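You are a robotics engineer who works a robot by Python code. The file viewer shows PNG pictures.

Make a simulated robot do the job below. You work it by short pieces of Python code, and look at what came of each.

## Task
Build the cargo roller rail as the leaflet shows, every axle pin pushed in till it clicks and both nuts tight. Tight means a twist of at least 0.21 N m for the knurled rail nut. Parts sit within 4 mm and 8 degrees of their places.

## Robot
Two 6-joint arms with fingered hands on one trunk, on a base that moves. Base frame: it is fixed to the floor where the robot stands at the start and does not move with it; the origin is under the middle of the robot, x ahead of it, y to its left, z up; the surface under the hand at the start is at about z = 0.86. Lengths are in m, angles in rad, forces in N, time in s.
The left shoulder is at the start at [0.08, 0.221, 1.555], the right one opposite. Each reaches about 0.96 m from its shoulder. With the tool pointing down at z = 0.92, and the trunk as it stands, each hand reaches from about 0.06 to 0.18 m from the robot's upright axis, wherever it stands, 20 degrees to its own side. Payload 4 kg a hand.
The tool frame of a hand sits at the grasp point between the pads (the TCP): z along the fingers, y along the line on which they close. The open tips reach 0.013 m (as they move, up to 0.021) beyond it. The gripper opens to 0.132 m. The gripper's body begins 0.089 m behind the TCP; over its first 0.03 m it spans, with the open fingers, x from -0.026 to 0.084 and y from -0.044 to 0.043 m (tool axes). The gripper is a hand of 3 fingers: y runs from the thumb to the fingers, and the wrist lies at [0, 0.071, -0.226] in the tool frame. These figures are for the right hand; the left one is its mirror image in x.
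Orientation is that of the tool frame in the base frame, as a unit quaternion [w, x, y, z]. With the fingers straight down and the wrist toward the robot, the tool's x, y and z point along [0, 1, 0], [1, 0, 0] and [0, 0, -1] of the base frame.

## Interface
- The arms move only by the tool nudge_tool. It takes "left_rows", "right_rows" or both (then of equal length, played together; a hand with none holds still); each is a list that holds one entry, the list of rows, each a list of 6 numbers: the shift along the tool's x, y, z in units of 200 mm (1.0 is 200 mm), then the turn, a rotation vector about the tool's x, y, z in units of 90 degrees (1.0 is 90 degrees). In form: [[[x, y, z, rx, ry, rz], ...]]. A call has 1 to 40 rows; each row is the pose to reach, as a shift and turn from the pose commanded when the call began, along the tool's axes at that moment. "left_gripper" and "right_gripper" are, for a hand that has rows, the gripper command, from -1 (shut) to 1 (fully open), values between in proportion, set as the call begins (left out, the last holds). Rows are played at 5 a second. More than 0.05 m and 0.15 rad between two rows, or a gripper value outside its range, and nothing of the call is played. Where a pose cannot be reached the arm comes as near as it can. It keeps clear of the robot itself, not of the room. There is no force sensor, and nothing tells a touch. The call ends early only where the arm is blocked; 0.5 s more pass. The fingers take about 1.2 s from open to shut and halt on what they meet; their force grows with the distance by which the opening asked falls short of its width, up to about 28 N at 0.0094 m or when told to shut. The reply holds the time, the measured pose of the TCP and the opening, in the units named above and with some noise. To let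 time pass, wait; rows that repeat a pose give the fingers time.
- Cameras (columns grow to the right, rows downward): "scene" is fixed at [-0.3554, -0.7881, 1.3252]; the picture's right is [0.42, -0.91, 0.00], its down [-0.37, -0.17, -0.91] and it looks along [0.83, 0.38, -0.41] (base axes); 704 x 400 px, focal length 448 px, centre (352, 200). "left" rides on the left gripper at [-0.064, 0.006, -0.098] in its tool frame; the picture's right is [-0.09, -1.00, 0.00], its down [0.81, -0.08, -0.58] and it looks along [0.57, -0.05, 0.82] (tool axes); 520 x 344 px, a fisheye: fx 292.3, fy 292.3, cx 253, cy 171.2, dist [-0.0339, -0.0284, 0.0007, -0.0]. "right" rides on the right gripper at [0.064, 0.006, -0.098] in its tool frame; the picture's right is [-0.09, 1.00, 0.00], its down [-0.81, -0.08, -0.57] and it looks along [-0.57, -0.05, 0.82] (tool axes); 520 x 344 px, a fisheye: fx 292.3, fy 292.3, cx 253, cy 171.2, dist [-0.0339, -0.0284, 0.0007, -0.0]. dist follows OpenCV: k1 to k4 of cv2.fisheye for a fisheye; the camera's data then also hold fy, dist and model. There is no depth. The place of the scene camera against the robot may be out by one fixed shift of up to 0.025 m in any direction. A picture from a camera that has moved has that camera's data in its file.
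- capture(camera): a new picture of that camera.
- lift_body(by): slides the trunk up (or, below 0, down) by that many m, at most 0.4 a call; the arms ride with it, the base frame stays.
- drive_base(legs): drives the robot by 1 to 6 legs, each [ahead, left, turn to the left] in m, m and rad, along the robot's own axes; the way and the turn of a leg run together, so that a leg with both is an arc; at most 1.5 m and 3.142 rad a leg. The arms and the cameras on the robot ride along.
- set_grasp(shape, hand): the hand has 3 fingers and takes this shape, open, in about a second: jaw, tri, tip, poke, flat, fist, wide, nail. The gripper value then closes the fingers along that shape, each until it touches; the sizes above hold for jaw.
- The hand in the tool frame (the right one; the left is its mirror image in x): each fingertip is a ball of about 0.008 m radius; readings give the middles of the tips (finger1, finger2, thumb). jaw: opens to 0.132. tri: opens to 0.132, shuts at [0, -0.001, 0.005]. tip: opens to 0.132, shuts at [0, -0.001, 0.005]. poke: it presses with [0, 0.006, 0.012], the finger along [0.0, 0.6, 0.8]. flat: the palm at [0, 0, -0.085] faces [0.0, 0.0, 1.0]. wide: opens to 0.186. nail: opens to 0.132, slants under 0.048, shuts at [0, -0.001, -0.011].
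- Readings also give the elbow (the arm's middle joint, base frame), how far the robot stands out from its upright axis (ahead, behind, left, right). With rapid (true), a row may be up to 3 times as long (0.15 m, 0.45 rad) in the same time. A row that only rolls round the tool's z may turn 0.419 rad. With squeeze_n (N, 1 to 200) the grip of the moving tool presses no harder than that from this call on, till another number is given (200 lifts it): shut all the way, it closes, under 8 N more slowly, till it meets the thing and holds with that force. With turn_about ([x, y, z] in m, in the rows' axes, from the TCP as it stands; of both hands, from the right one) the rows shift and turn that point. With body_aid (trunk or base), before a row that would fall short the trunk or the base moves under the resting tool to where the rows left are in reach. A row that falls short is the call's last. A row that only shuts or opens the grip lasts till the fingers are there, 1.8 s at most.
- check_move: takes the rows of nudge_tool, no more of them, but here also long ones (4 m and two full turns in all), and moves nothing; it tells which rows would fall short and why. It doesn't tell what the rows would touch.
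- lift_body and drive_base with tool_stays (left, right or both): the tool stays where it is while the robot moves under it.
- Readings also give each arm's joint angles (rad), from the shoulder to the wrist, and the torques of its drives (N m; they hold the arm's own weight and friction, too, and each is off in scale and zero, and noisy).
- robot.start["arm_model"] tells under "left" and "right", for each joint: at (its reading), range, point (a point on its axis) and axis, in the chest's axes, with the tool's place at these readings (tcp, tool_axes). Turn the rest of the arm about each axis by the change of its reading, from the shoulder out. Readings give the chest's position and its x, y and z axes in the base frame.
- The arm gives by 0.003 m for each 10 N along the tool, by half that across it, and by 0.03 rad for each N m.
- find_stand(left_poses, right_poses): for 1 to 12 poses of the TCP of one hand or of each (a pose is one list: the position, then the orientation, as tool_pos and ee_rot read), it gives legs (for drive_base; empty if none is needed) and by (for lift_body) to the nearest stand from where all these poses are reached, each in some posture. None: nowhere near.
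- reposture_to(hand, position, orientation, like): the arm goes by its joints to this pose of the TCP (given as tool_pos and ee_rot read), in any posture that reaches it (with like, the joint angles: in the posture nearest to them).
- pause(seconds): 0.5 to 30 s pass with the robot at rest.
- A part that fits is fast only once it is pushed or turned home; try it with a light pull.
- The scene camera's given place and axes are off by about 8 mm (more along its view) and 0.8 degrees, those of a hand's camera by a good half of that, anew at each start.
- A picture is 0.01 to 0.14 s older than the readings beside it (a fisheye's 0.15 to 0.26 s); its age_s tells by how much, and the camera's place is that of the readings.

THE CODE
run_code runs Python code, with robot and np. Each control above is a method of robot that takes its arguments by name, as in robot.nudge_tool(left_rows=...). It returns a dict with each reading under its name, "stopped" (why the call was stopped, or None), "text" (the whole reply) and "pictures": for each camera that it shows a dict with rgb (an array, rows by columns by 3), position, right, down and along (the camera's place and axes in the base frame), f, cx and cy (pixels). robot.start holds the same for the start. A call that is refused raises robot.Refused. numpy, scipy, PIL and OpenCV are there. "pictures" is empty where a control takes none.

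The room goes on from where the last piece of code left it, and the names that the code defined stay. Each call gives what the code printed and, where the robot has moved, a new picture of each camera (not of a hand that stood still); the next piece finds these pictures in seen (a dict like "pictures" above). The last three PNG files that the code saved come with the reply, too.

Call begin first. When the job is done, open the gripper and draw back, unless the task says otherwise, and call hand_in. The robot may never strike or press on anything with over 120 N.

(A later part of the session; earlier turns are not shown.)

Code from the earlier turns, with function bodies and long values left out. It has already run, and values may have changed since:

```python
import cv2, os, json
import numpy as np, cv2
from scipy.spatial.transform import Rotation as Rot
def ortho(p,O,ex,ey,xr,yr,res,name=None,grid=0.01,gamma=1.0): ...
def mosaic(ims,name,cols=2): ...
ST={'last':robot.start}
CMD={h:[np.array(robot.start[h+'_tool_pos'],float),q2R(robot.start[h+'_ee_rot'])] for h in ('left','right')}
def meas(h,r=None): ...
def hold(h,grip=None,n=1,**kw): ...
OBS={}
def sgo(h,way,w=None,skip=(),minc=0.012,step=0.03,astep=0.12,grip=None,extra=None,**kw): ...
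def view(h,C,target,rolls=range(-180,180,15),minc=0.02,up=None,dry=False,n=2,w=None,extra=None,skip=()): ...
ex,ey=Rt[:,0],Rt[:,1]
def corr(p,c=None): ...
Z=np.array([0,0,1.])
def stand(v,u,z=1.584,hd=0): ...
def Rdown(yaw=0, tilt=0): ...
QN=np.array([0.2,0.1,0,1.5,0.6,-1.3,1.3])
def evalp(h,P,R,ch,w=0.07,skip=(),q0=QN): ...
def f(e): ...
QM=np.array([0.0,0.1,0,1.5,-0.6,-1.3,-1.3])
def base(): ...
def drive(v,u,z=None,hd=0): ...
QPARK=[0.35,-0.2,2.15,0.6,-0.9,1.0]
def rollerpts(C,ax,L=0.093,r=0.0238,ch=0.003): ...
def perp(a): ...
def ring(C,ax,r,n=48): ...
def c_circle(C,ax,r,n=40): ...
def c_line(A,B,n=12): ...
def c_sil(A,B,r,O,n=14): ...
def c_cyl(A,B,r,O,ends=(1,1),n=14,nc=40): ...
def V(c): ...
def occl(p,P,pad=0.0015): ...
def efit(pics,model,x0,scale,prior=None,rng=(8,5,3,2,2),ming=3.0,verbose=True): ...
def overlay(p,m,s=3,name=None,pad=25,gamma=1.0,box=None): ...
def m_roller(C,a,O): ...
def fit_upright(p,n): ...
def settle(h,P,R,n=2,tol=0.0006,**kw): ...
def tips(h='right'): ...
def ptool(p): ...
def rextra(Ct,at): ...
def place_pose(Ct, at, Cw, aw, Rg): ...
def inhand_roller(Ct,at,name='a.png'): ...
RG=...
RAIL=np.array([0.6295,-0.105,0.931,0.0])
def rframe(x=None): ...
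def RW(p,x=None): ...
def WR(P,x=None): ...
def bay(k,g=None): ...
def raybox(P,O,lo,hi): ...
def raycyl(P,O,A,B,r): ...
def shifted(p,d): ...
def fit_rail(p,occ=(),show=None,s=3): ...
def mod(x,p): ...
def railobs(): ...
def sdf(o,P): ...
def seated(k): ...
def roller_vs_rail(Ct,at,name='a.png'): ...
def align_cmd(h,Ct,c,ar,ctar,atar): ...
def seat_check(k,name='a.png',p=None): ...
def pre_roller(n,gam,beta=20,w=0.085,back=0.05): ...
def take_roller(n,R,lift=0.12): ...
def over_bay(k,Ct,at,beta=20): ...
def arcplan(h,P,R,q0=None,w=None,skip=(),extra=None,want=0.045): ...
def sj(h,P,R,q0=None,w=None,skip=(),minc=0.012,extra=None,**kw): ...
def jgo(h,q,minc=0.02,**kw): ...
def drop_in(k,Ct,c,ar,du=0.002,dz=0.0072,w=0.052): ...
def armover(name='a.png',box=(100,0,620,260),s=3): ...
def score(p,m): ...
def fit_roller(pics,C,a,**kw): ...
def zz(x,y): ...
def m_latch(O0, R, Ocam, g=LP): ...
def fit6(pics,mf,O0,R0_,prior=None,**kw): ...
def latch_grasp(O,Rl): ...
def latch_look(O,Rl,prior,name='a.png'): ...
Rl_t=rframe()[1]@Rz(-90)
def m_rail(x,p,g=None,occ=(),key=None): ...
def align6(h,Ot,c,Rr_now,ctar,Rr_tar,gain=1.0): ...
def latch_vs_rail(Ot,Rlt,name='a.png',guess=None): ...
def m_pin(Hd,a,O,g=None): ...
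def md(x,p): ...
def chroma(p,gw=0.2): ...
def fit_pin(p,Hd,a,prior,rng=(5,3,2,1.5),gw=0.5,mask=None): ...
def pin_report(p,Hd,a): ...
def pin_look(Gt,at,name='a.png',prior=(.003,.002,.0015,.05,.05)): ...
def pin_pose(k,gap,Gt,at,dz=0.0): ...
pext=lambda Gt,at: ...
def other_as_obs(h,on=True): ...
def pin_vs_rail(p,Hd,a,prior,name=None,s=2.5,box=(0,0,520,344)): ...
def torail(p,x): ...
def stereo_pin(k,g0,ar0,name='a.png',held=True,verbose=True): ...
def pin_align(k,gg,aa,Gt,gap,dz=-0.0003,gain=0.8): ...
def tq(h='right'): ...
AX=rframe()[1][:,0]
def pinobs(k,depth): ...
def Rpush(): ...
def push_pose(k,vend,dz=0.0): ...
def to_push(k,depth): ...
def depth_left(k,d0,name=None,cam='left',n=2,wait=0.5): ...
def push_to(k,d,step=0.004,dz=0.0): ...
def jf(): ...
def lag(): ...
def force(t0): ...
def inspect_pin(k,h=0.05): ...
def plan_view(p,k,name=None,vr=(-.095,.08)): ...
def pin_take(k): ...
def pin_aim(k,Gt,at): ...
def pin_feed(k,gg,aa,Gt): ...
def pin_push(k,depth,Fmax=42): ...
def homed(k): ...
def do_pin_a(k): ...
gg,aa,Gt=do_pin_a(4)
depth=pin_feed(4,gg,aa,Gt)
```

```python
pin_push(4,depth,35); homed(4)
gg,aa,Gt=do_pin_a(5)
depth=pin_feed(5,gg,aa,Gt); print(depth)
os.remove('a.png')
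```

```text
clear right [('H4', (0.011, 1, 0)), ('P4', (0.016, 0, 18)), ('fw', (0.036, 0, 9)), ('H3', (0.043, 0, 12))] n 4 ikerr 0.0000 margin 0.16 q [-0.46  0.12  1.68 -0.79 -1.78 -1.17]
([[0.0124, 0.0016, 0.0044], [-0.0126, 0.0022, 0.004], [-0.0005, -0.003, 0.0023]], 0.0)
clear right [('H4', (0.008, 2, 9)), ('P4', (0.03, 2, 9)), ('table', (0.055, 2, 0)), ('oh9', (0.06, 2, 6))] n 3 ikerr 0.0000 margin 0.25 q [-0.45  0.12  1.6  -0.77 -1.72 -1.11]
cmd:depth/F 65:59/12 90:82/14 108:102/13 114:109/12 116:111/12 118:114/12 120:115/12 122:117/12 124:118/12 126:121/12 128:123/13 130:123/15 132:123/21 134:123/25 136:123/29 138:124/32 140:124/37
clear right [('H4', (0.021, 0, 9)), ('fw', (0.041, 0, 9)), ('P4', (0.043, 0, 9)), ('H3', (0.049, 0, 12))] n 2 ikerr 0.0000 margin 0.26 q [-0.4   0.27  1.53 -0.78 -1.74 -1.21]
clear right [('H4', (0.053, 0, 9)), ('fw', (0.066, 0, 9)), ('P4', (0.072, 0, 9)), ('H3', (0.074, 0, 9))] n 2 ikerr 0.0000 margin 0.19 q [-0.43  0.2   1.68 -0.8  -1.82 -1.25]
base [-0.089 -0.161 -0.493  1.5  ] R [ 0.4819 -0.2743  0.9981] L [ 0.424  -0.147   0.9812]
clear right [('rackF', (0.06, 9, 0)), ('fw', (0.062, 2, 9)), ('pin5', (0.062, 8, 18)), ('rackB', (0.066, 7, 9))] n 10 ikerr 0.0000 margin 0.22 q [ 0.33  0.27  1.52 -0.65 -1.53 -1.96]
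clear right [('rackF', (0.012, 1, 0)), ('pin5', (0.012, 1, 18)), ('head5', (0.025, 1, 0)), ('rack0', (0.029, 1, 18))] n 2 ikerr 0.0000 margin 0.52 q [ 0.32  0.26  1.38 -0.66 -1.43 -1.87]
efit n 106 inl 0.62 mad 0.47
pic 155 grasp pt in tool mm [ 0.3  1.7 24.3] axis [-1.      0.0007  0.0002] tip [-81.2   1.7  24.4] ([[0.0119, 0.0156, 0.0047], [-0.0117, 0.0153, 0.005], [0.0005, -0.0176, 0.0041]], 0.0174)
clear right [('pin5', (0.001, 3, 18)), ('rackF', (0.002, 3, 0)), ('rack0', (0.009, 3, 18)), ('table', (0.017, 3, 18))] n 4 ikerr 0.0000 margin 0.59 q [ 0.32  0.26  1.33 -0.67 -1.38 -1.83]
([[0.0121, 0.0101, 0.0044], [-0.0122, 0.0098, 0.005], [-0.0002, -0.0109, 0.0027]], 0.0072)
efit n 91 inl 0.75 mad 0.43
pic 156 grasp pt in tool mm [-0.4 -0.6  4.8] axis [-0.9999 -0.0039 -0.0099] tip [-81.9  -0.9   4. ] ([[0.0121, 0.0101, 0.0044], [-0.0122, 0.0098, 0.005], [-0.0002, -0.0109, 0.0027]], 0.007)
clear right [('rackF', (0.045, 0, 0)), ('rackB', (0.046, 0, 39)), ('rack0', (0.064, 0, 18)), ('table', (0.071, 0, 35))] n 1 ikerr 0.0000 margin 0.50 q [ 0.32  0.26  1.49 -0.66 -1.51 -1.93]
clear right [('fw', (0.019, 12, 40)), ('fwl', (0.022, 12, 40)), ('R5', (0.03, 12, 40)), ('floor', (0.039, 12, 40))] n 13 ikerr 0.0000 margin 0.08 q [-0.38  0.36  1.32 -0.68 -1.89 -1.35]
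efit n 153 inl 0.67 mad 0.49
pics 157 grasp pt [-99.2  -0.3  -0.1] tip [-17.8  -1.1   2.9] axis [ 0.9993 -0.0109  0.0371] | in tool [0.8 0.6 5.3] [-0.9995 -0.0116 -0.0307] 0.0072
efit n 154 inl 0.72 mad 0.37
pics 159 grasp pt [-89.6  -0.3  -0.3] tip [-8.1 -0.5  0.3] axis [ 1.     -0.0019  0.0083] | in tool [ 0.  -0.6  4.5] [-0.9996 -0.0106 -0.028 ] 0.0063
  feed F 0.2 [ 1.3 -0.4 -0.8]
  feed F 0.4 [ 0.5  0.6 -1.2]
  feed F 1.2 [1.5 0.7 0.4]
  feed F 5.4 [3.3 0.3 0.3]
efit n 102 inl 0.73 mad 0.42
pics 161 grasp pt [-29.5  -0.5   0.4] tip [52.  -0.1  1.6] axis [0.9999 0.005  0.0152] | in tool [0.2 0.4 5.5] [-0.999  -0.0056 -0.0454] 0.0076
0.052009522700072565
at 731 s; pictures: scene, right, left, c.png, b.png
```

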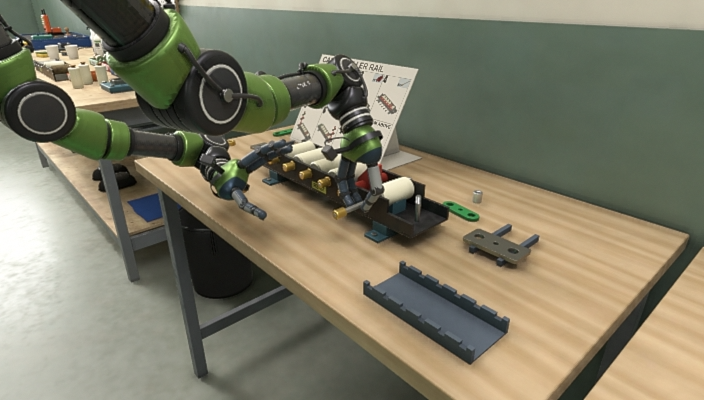

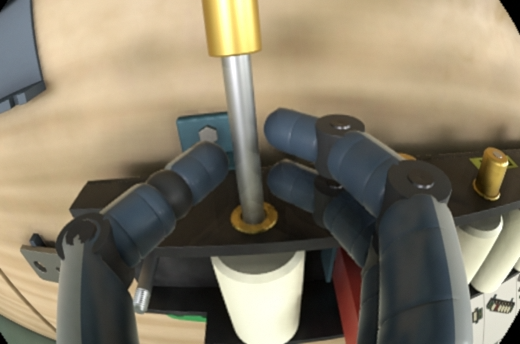

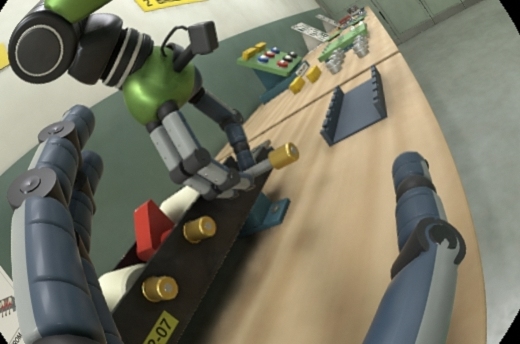

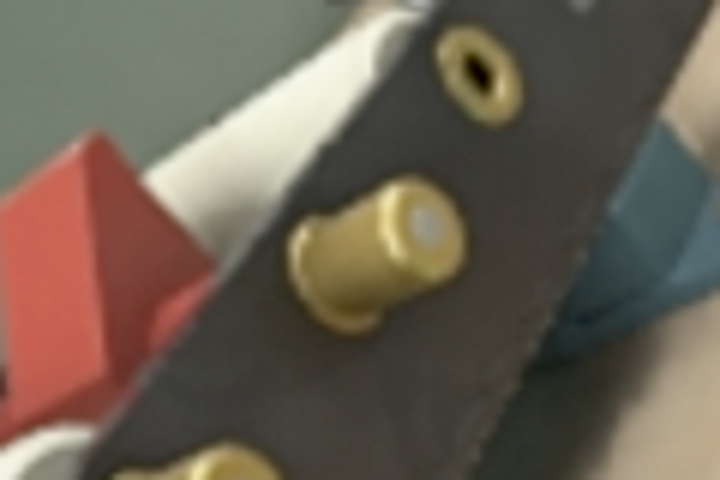

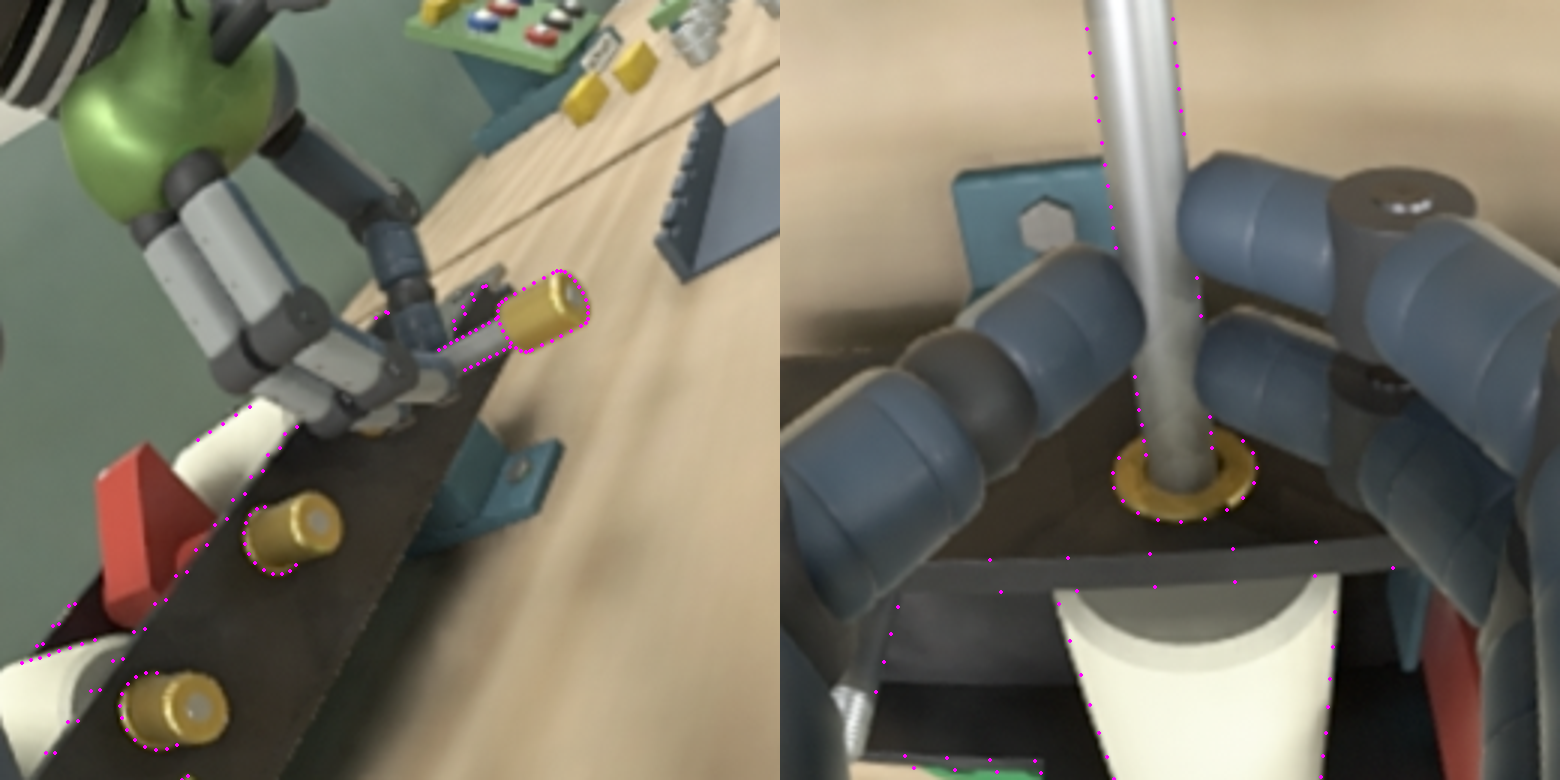

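```python
pin_push(5,depth,35); homed(5); os.remove('c.png')
sgo('right',[(CMD['right'][0]-AX*.02+Z*.03-ey*.05,None)],quiet=True,minc=0.005)
other_as_obs('right')
sgo('left',[(CMD['left'][0]+Z*.08+ey*.08,None)],quiet=True)
LPARK=[0.35,-0.15,2.4,0.6,-0.9,1.0]
jgo('left',LPARK,quiet=True); other_as_obs('right',False)
hold('right',1,quiet=True)
jgo('right',QPARK,quiet=True)
drive(-0.02,0.08,1.5)
def axial(p,ks):
    x=fit_rail(p); p=torail(p,x); O=WR(p['position']); out={}
    for k in ks:
        if k==4:
            O1,R1=fit6([p],m_latch,RW([.003,bay(4),0]),Rl_t,prior=[.004,.001,.001,.05,.05,.05],verbose=False); print('latch',np.round(1000*(WR(O1)-[0,bay(4),0]),1),np.round(np.degrees(Rot.from_matrix(R1@Rl_t.T).as_rotvec()),1)); out[k]=WR(O1)[0]; continue
        def md(y,p):
            m=m_roller(RW([y[0],bay(k)+y[1],y[2]]),AX,p['position']); o=[]
            for P_,T_,v_ in m:
                Q=WR(P_); hid=np.zeros(len(Q),bool)
                for s in (-1,1):
                    lo,hi=sorted((s*RG['wo'],s*(RG['wo']-RG['wt']))); hid|=raybox(Q,O,[lo-.0005,-.215,-.05],[hi+.0005,.215,RG['top']+.0005])
                o.append((P_,T_,v_&~hid&(Q[:,2]>-.006)))
            return o
        ds=np.arange(-.005,.0051,.0005); d=ds[int(np.argmax([score(p,md([d,0,-.0005],p)) for d in ds]))]
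        y=efit([p],md,[d,0,-.0005],[.001]*3,prior=[.003,.001,.0004],rng=(2,1.5),verbose=False); print('roller',k,np.round(1000*y,1)); out[k]=y[0]
    return p,out
pa,oa=axial(corr(view('right',RW([0,.10,.24]),RW([0.01,.10,0]),n=3)),(0,1,2))
pb,ob=axial(corr(view('right',RW([0,-.10,.24]),RW([0.01,-.10,0]),n=3)),(3,4,5))
Rr=rframe()[1]
mosaic([ortho(p,RW([0,0,0]),-Rr[:,1],Rr[:,0],xr,(-.09,.08),0.00025,None,grid=0.01,gamma=.8) for p,xr in ((pa,(-.23,0.0)),(pb,(0,.23)))],'a.png',2)
```

```text
clear right [('H5', (0.012, 1, 0)), ('P5', (0.017, 0, 18)), ('fw', (0.038, 0, 9)), ('H4', (0.045, 0, 12))] n 4 ikerr 0.0000 margin 0.15 q [-0.46  0.12  1.68 -0.79 -1.78 -1.17]
([[0.0125, 0.0025, 0.0044], [-0.0122, 0.0031, 0.0052], [-0.0001, -0.0033, 0.0019]], 0.0002)
clear right [('H5', (0.008, 2, 9)), ('P5', (0.03, 2, 9)), ('table', (0.055, 2, 0)), ('oh9', (0.058, 2, 6))] n 3 ikerr 0.0000 margin 0.24 q [-0.46  0.11  1.61 -0.77 -1.72 -1.11]
cmd:depth/F 64:59/9 90:84/13 108:103/12 114:107/12 116:111/12 118:112/12 120:115/11 122:117/11 124:119/11 126:120/12 128:122/11 130:123/14 132:123/21 134:123/24 136:123/29 138:122/33 140:122/36
clear right [('H5', (0.021, 0, 9)), ('fw', (0.041, 0, 9)), ('P5', (0.043, 0, 9)), ('H4', (0.049, 0, 12))] n 2 ikerr 0.0000 margin 0.26 q [-0.4   0.27  1.54 -0.78 -1.75 -1.21]
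clear right [('H5', (0.048, 0, 9)), ('fw', (0.059, 0, 9)), ('R5', (0.065, 0, 9)), ('P5', (0.066, 0, 9))] n 3 ikerr 0.0000 margin 0.24 q [-0.31  0.19  1.73 -0.78 -1.77 -1.35]
clear left [('table', (0.073, 0, 34)), ('nut1', (0.09, 0, 31)), ('H0', (0.11, 0, 31)), ('H1', (0.112, 0, 34))] n 4 ikerr 0.0000 margin 0.01 q [ 0.27  0.14  1.33  1.21 -2.   -1.01]
clear left [('H1', (0.092, 6, 18)), ('H2', (0.093, 5, 18)), ('fw', (0.098, 6, 18)), ('R1', (0.1, 7, 18))] n 18 ikerr 0.0000 margin 0.07 q [ 0.35 -0.15  2.4   0.6  -0.9   1.  ]
clear right [('H5', (0.073, 0, 9)), ('fwl', (0.074, 7, 18)), ('fw', (0.077, 1, 9)), ('R5', (0.078, 2, 9))] n 29 ikerr 0.0000 margin 0.27 q [ 0.35 -0.2   2.15  0.6  -0.9   1.  ]
base [-0.016  0.076 -0.15   1.499] R [ 0.5456 -0.3074  1.1347] L [0.5431 0.4543 1.2927]
view roll 0 clear 0.078 q [-0.16  0.23  1.73  0.62 -1.34  1.45]
pic 164
efit n 199 inl 0.93 mad 0.25
rail seen - model (mm,mm,mm,mrad) [ 1.   0.3 -0.2 -0. ]
roller 0 [ 3.8 -0.2  0.6]
roller 1 [3.8 0.1 1.7]
roller 2 [3.7 0.5 1.9]
view roll 15 clear 0.062 q [ 0.22  0.2   1.77  0.69 -1.41  1.37]
pic 165
efit n 205 inl 0.95 mad 0.20
rail seen - model (mm,mm,mm,mrad) [-0.5  0.8 -0.7  0.5]
roller 3 [ 3.7 -0.4  1. ]
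latch [ 3.7  0.2 -0.3] [ 0.9 -0.2  0.3]
roller 5 [3.7 0.6 1.3]
at 777 s; pictures: scene, right, left, a.png
```

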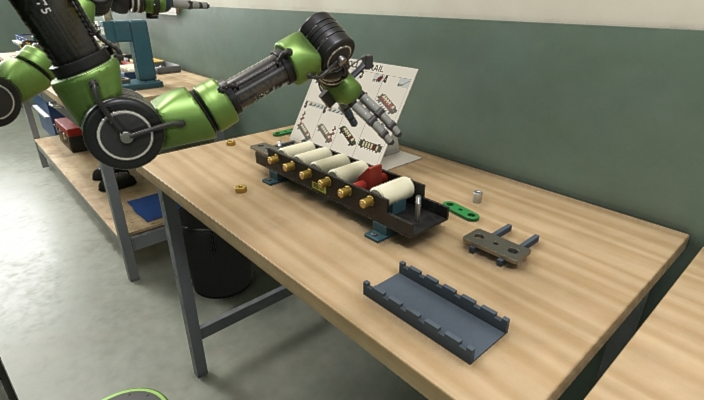

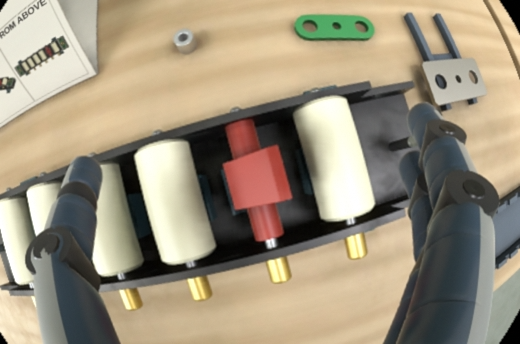

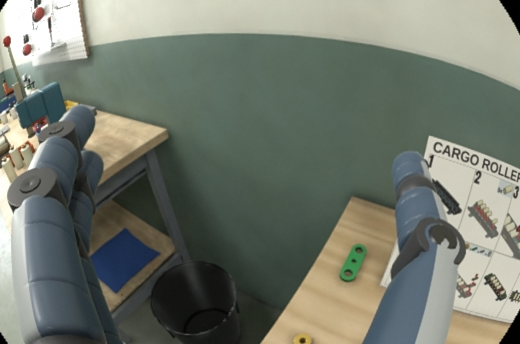

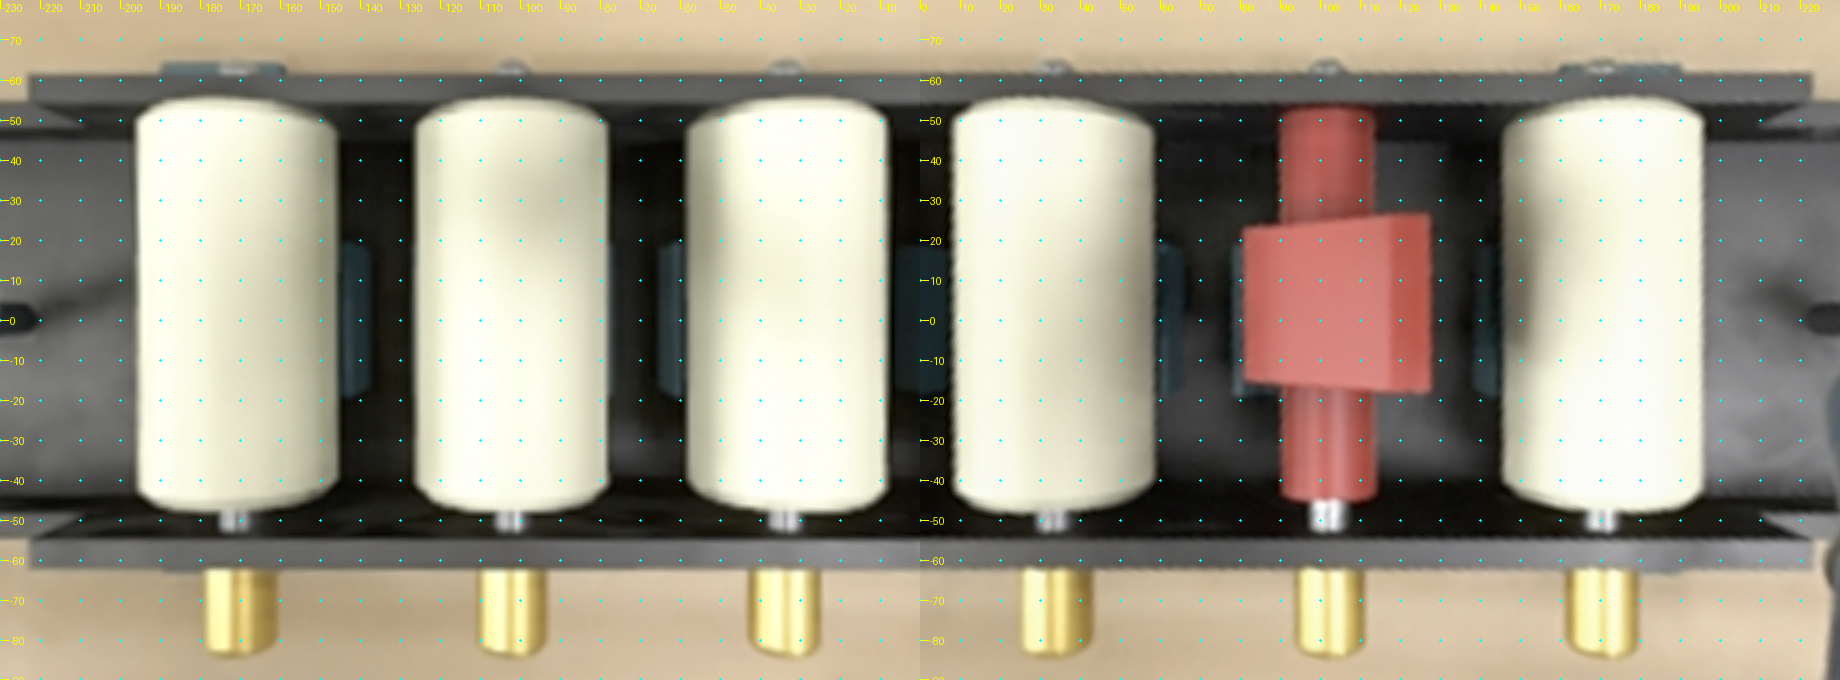

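```python
import inspect
import dis
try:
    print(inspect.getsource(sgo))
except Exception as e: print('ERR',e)
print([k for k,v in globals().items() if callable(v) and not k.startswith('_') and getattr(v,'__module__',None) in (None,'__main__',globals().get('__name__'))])
print(base(), meas('right'), meas('left'))
print(OBS['R0'],OBS['plateL'],OBS['studL'],OBS['spA'],OBS['latch'])
print(RG)
from PIL import Image
for c in ['scene','right']:
    r=robot.capture(camera=c)
    Image.fromarray(r['pictures'][c]['rgb']).resize((1408,800) if c=='scene' else (1040,688),Image.BICUBIC).save(c+'_now.png')
```

```text
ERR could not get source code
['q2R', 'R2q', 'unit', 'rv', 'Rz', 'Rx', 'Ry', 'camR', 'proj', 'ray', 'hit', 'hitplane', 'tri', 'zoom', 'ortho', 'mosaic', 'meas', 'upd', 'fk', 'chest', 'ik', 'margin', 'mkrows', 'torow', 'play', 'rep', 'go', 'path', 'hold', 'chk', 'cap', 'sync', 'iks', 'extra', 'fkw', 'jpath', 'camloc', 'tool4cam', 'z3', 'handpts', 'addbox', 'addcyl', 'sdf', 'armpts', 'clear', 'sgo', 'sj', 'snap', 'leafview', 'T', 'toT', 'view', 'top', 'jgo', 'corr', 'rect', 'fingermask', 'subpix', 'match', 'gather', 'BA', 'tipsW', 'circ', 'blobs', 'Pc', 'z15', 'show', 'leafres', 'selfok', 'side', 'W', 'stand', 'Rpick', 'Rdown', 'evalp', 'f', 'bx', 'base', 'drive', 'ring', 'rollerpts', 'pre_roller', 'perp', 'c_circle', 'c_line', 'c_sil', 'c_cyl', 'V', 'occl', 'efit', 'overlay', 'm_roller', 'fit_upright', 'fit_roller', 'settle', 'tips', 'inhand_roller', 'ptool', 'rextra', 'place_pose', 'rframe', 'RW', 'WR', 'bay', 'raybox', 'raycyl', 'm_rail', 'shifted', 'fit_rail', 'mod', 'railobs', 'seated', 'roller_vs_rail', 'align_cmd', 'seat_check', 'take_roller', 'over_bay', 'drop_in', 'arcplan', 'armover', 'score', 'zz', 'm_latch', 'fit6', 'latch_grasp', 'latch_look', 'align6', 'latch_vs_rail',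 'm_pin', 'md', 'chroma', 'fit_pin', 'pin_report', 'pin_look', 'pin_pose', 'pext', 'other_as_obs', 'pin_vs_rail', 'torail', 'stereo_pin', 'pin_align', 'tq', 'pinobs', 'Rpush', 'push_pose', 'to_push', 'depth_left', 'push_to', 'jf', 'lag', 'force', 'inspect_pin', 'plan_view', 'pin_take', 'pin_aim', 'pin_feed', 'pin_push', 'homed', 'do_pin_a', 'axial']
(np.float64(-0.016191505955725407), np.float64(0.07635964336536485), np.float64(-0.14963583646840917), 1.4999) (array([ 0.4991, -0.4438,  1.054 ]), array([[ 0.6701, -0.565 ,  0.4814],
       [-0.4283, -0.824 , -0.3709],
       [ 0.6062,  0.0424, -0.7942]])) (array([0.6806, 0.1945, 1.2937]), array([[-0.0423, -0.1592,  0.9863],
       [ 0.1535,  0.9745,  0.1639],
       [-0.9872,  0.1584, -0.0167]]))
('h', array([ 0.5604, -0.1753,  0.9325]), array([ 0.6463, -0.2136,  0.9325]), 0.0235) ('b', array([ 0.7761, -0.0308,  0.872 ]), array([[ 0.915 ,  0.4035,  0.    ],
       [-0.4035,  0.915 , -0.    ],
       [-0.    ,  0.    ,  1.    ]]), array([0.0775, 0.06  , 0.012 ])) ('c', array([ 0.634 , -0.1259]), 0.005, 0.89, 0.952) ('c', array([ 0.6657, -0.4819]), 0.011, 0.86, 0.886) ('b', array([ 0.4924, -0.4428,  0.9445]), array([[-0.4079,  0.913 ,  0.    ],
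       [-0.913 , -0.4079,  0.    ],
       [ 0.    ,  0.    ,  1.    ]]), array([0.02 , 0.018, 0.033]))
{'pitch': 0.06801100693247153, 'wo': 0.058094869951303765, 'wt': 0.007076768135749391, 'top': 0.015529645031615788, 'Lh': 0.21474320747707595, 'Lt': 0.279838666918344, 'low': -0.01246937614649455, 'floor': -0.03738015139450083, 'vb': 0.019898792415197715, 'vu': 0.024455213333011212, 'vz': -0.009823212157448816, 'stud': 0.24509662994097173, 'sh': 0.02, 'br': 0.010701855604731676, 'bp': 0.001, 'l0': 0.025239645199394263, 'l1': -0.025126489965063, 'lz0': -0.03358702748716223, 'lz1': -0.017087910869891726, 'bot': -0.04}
at 777 s; pictures: scene_now.png, right_now.png
```

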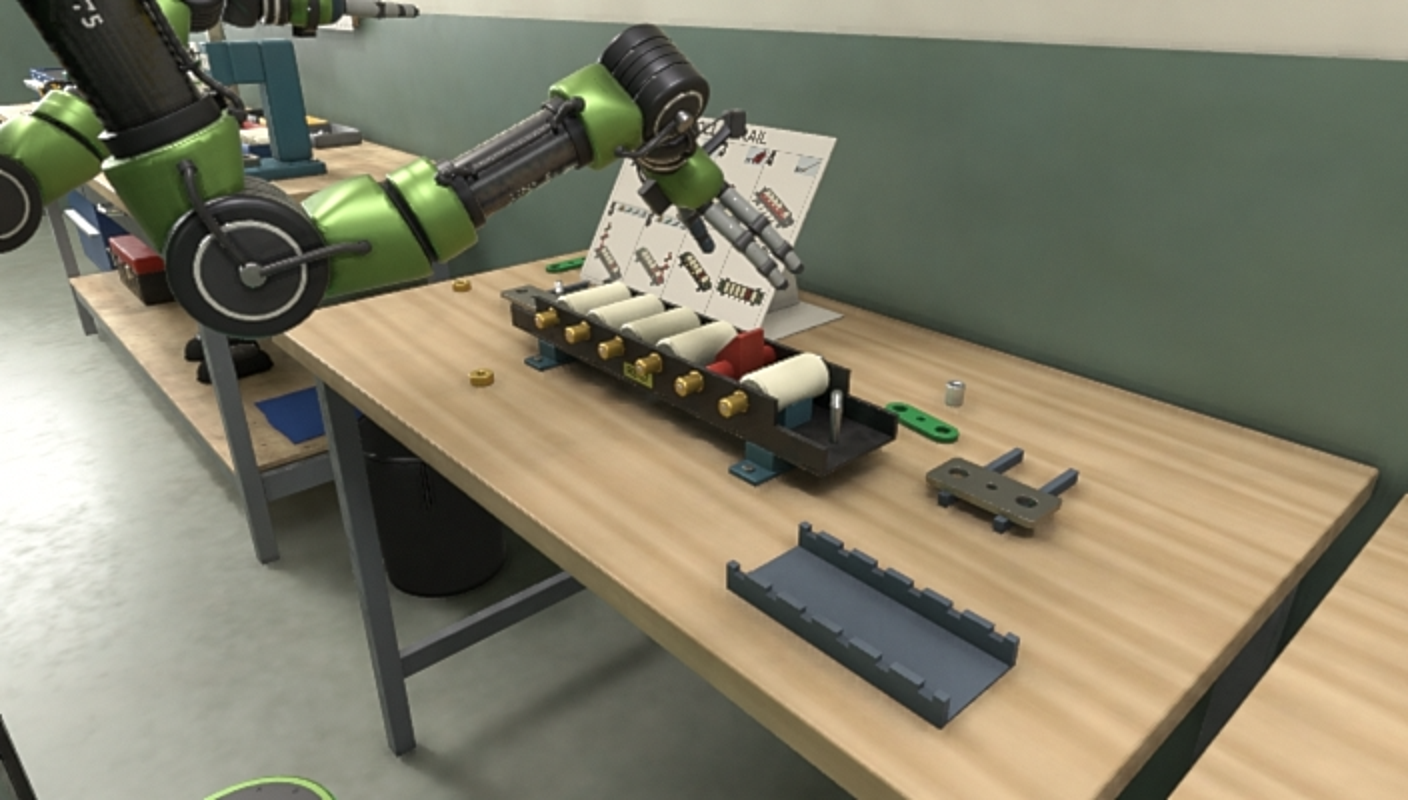

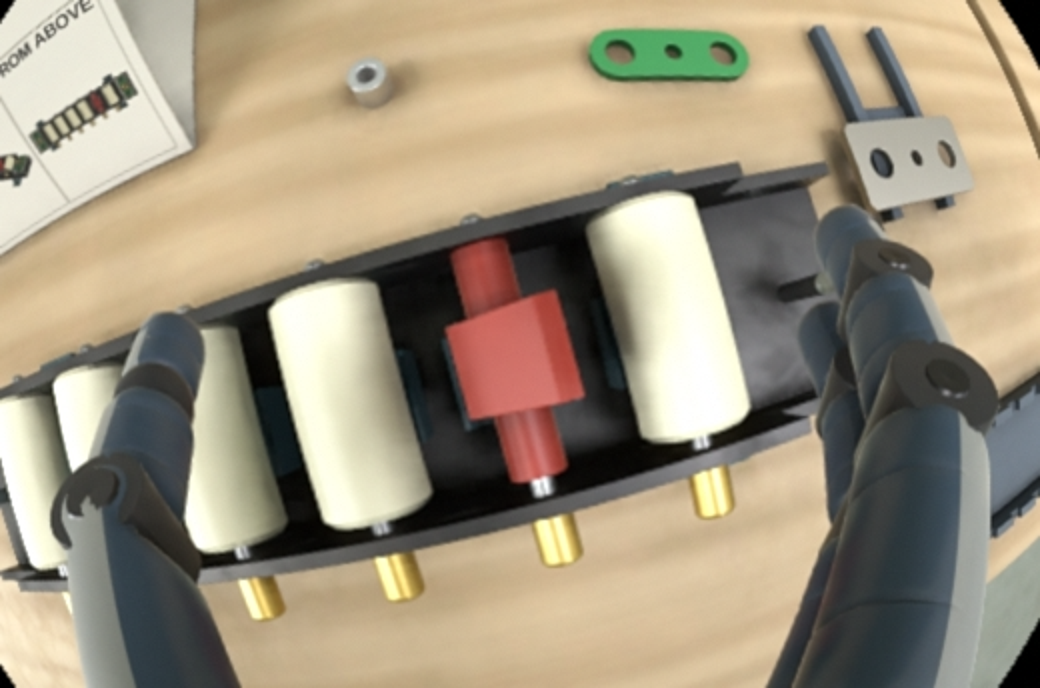

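```python
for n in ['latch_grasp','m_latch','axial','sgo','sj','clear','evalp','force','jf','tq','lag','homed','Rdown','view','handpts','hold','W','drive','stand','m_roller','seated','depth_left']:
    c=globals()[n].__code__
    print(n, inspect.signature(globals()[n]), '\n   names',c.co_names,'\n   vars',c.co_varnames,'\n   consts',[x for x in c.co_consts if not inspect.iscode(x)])
print(bay(0),bay(5),Rl_t)
```

```text
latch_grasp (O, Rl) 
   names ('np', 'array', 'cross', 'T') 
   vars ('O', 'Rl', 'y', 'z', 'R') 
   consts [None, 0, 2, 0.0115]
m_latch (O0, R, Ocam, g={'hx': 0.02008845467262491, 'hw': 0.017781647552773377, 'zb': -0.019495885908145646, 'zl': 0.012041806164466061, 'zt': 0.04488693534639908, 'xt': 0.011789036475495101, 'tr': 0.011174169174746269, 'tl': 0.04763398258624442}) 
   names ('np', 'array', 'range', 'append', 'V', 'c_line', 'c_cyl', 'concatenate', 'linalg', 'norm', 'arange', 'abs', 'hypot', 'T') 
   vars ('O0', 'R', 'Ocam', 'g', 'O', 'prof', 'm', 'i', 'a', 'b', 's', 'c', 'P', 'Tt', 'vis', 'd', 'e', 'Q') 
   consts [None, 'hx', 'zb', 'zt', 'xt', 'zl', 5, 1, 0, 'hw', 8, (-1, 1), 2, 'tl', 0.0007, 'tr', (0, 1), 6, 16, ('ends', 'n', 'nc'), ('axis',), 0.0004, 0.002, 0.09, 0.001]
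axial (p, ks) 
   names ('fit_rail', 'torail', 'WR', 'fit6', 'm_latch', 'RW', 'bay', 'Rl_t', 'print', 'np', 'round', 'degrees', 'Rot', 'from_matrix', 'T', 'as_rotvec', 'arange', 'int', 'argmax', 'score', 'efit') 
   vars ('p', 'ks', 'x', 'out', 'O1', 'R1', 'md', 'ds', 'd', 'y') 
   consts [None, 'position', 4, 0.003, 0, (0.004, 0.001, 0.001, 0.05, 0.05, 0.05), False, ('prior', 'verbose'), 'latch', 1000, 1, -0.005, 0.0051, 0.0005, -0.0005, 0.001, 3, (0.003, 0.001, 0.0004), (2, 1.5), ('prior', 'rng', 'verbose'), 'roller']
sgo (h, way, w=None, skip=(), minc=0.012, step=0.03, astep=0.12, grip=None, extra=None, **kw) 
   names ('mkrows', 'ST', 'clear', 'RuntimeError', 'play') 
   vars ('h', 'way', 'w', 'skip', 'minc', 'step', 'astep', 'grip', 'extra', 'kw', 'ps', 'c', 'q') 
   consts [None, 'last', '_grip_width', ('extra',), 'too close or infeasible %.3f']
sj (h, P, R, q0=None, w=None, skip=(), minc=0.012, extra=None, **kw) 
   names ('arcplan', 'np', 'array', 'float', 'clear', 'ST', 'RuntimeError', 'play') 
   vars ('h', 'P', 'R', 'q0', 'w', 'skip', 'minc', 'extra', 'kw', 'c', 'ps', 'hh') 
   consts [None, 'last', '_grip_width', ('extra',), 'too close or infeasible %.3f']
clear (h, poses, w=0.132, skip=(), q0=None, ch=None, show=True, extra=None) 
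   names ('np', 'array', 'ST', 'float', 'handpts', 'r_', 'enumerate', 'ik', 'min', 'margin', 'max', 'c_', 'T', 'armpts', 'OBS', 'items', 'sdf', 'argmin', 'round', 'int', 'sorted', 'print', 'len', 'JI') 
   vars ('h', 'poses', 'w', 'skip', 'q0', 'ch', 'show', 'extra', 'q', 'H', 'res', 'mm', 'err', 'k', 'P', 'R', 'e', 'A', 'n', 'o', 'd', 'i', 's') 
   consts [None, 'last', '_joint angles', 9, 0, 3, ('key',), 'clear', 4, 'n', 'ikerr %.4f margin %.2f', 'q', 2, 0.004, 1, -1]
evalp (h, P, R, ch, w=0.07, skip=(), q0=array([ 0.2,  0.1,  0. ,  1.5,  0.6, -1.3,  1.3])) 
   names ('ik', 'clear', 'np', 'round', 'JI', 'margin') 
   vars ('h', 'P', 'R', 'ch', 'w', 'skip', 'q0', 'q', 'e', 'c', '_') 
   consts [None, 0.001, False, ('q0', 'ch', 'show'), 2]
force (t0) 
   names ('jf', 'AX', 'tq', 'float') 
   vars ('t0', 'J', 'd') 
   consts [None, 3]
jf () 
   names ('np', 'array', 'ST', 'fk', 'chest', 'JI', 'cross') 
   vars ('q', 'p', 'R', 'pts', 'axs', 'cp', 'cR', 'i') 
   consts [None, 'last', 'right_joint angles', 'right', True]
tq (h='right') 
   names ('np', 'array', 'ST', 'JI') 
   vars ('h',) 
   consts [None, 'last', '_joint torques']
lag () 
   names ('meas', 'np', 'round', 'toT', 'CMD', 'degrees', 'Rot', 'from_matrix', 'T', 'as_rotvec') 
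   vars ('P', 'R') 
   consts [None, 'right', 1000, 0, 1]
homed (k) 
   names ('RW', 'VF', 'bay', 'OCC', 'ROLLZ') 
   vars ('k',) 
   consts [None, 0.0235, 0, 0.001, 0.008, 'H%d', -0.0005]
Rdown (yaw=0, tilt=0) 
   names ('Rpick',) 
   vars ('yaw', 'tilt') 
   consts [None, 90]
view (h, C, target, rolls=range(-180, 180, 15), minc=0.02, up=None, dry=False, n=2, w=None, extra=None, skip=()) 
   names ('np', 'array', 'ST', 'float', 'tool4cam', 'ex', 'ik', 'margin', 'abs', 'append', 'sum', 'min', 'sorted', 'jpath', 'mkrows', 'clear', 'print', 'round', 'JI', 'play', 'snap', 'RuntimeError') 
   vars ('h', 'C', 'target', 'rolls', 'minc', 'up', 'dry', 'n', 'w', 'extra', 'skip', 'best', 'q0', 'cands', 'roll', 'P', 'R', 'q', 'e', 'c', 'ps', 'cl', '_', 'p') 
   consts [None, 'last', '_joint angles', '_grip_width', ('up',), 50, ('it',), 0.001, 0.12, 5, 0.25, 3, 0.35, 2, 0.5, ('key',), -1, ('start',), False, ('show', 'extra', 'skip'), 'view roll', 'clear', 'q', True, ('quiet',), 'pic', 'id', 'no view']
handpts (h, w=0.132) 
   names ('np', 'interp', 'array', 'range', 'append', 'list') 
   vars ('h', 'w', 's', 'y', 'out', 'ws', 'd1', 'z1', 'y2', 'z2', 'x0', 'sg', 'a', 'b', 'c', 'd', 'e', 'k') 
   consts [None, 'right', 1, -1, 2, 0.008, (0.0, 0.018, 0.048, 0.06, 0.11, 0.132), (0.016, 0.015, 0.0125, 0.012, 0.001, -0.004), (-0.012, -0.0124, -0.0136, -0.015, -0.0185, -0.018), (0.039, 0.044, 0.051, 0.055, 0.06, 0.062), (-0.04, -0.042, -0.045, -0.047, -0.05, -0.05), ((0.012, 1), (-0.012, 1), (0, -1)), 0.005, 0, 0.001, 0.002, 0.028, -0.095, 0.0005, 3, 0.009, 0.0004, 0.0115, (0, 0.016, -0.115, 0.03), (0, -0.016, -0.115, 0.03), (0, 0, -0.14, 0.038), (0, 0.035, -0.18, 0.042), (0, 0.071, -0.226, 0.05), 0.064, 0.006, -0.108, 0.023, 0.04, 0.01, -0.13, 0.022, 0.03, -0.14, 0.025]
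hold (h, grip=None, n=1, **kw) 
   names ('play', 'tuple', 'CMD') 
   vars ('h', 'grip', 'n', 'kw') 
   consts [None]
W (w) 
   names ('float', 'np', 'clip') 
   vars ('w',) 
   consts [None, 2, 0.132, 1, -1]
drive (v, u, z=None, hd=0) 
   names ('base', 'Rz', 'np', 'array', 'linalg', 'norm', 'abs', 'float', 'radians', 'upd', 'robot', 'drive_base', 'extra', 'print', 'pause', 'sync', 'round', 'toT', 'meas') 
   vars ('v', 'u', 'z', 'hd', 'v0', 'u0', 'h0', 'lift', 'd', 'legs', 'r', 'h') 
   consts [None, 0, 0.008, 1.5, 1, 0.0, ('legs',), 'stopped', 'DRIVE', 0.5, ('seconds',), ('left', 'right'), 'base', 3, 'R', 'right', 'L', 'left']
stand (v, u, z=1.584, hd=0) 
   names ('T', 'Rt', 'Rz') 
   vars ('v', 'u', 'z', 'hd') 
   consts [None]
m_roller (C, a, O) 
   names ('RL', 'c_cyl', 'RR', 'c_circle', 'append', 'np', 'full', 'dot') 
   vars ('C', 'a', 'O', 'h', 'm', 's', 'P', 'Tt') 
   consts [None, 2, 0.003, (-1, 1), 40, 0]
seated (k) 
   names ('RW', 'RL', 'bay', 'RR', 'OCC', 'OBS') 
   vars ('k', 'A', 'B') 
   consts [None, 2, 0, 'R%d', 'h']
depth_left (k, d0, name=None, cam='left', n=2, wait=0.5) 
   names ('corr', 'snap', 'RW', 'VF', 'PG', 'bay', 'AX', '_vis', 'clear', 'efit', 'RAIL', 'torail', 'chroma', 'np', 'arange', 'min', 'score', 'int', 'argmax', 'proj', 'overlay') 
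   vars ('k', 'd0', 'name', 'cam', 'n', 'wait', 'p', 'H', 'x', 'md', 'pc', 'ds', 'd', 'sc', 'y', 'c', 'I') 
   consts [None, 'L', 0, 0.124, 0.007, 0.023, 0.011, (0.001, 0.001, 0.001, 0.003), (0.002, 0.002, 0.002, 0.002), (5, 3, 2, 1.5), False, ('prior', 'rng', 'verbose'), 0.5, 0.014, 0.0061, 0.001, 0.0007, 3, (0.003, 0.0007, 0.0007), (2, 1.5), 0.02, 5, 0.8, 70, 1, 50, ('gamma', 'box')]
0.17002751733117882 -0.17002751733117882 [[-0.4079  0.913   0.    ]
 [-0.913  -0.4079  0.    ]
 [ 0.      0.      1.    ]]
at 777 s; pictures: none, as the robot has not moved
```

```python
print(ST['last']['right_joint angles'])
for st in [(-0.016,0.076,1.5),(-0.02,0.2,1.5),(-0.02,0.0,1.5)]:
  ch=stand(*st)
  for k in range(6):
    P=RW([0.0037,bay(k),0.0185 if k!=4 else 0.0125])
    o=[]
    for yaw,q0 in [(0,QN),(180,QM)]:
        o.append(evalp('right',P,Rdown(yaw+np.degrees(RAIL[3])),ch,w=0.048,skip=('R%d'%k,'latch' if k==4 else ''),q0=q0))
    print(st,k,o)
```

```text
[0.218, 0.19, 0.0, 1.785, 0.695, -1.414, 1.37]
(-0.016, 0.076, 1.5) 0 [(array([-0.24,  0.62,  0.93,  0.69, -1.41,  1.75]), np.float64(0.6), 0.006), (array([-0.45,  0.91,  0.4 , -0.61, -1.65, -1.06]), np.float64(0.36), 0.006)]
(-0.016, 0.076, 1.5) 1 [(array([-0.12,  0.57,  1.02,  0.69, -1.51,  1.68]), np.float64(0.5), 0.006), (array([-0.35,  0.72,  0.76, -0.65, -1.73, -1.24]), np.float64(0.28), 0.006)]
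(-0.016, 0.076, 1.5) 2 [(array([-0.01,  0.56,  1.04,  0.7 , -1.59,  1.6 ]), np.float64(0.42), 0.006), (array([-0.25,  0.63,  0.92, -0.68, -1.72, -1.37]), np.float64(0.29), 0.006)]
(-0.016, 0.076, 1.5) 3 [(array([ 0.11,  0.57,  1.02,  0.7 , -1.66,  1.5 ]), np.float64(0.35), -0.008), (array([-0.13,  0.58,  1.01, -0.69, -1.67, -1.48]), np.float64(0.33), -0.009)]
(-0.016, 0.076, 1.5) 4 [(array([ 0.23,  0.61,  0.93,  0.68, -1.69,  1.38]), np.float64(0.31), 0.003), (array([-0.01,  0.56,  1.02, -0.7 , -1.59, -1.56]), np.float64(0.41), 0.003)]
(-0.016, 0.076, 1.5) 5 [(array([ 0.34,  0.69,  0.81,  0.66, -1.73,  1.27]), np.float64(0.28), -0.009), (array([ 0.1 ,  0.57,  1.03, -0.69, -1.53, -1.66]), np.float64(0.48), -0.008)]
(-0.02, 0.2, 1.5) 0 [(array([-0.03,  0.57,  1.02,  0.7 , -1.57,  1.61]), np.float64(0.44), 0.006), (array([-0.26,  0.66,  0.87, -0.67, -1.71, -1.34]), np.float64(0.3), 0.006)]
(-0.02, 0.2, 1.5) 1 [(array([ 0.09,  0.58,  1.  ,  0.7 , -1.64,  1.52]), np.float64(0.37), 0.006), (array([-0.15,  0.6 ,  0.97, -0.69, -1.67, -1.45]), np.float64(0.33), 0.006)]
(-0.02, 0.2, 1.5) 2 [(array([ 0.21,  0.62,  0.94,  0.69, -1.69,  1.41]), np.float64(0.31), 0.006), (array([-0.04,  0.58,  1.01, -0.7 , -1.61, -1.55]), np.float64(0.39), 0.006)]
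(-0.02, 0.2, 1.5) 3 [(array([ 0.32,  0.69,  0.81,  0.67, -1.72,  1.29]), np.float64(0.29), -0.008), (array([ 0.08,  0.58,  1.  , -0.7 , -1.53, -1.64]), np.float64(0.47), -0.009)]
(-0.02, 0.2, 1.5) 4 [(array([ 0.42,  0.85,  0.5 ,  0.63, -1.66,  1.11]), np.float64(0.35), 0.003), (array([ 0.2 ,  0.62,  0.92, -0.69, -1.43, -1.7 ]), np.float64(0.58), 0.003)]
(-0.02, 0.2, 1.5) 5 [None, (array([ 0.31,  0.69,  0.82, -0.68, -1.33, -1.77]), np.float64(0.68), -0.008)]
(-0.02, 0.0, 1.5) 0 [(array([-0.36,  0.74,  0.72,  0.69, -1.26,  1.78]), np.float64(0.69), 0.006), None]
(-0.02, 0.0, 1.5) 1 [(array([-0.25,  0.64,  0.9 ,  0.69, -1.39,  1.75]), np.float64(0.62), 0.006), None]
(-0.02, 0.0, 1.5) 2 [(array([-0.14,  0.59,  0.99,  0.69, -1.49,  1.69]), np.float64(0.52), 0.006), (array([-0.36,  0.75,  0.7 , -0.65, -1.71, -1.21]), np.float64(0.29), 0.006)]
(-0.02, 0.0, 1.5) 3 [(array([-0.02,  0.57,  1.02,  0.7 , -1.57,  1.6 ]), np.float64(0.43), -0.008), (array([-0.26,  0.65,  0.88, -0.68, -1.71, -1.35]), np.float64(0.29), -0.009)]
(-0.02, 0.0, 1.5) 4 [(array([ 0.1 ,  0.58,  0.99,  0.7 , -1.63,  1.5 ]), np.float64(0.38), 0.003), (array([-0.15,  0.6 ,  0.96, -0.69, -1.66, -1.45]), np.float64(0.35), 0.003)]
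(-0.02, 0.0, 1.5) 5 [(array([ 0.21,  0.62,  0.94,  0.69, -1.7 ,  1.4 ]), np.float64(0.31), -0.009), (array([-0.03,  0.57,  1.02, -0.7 , -1.61, -1.56]), np.float64(0.4), -0.008)]
at 777 s; pictures: none, as the robot has not moved
```

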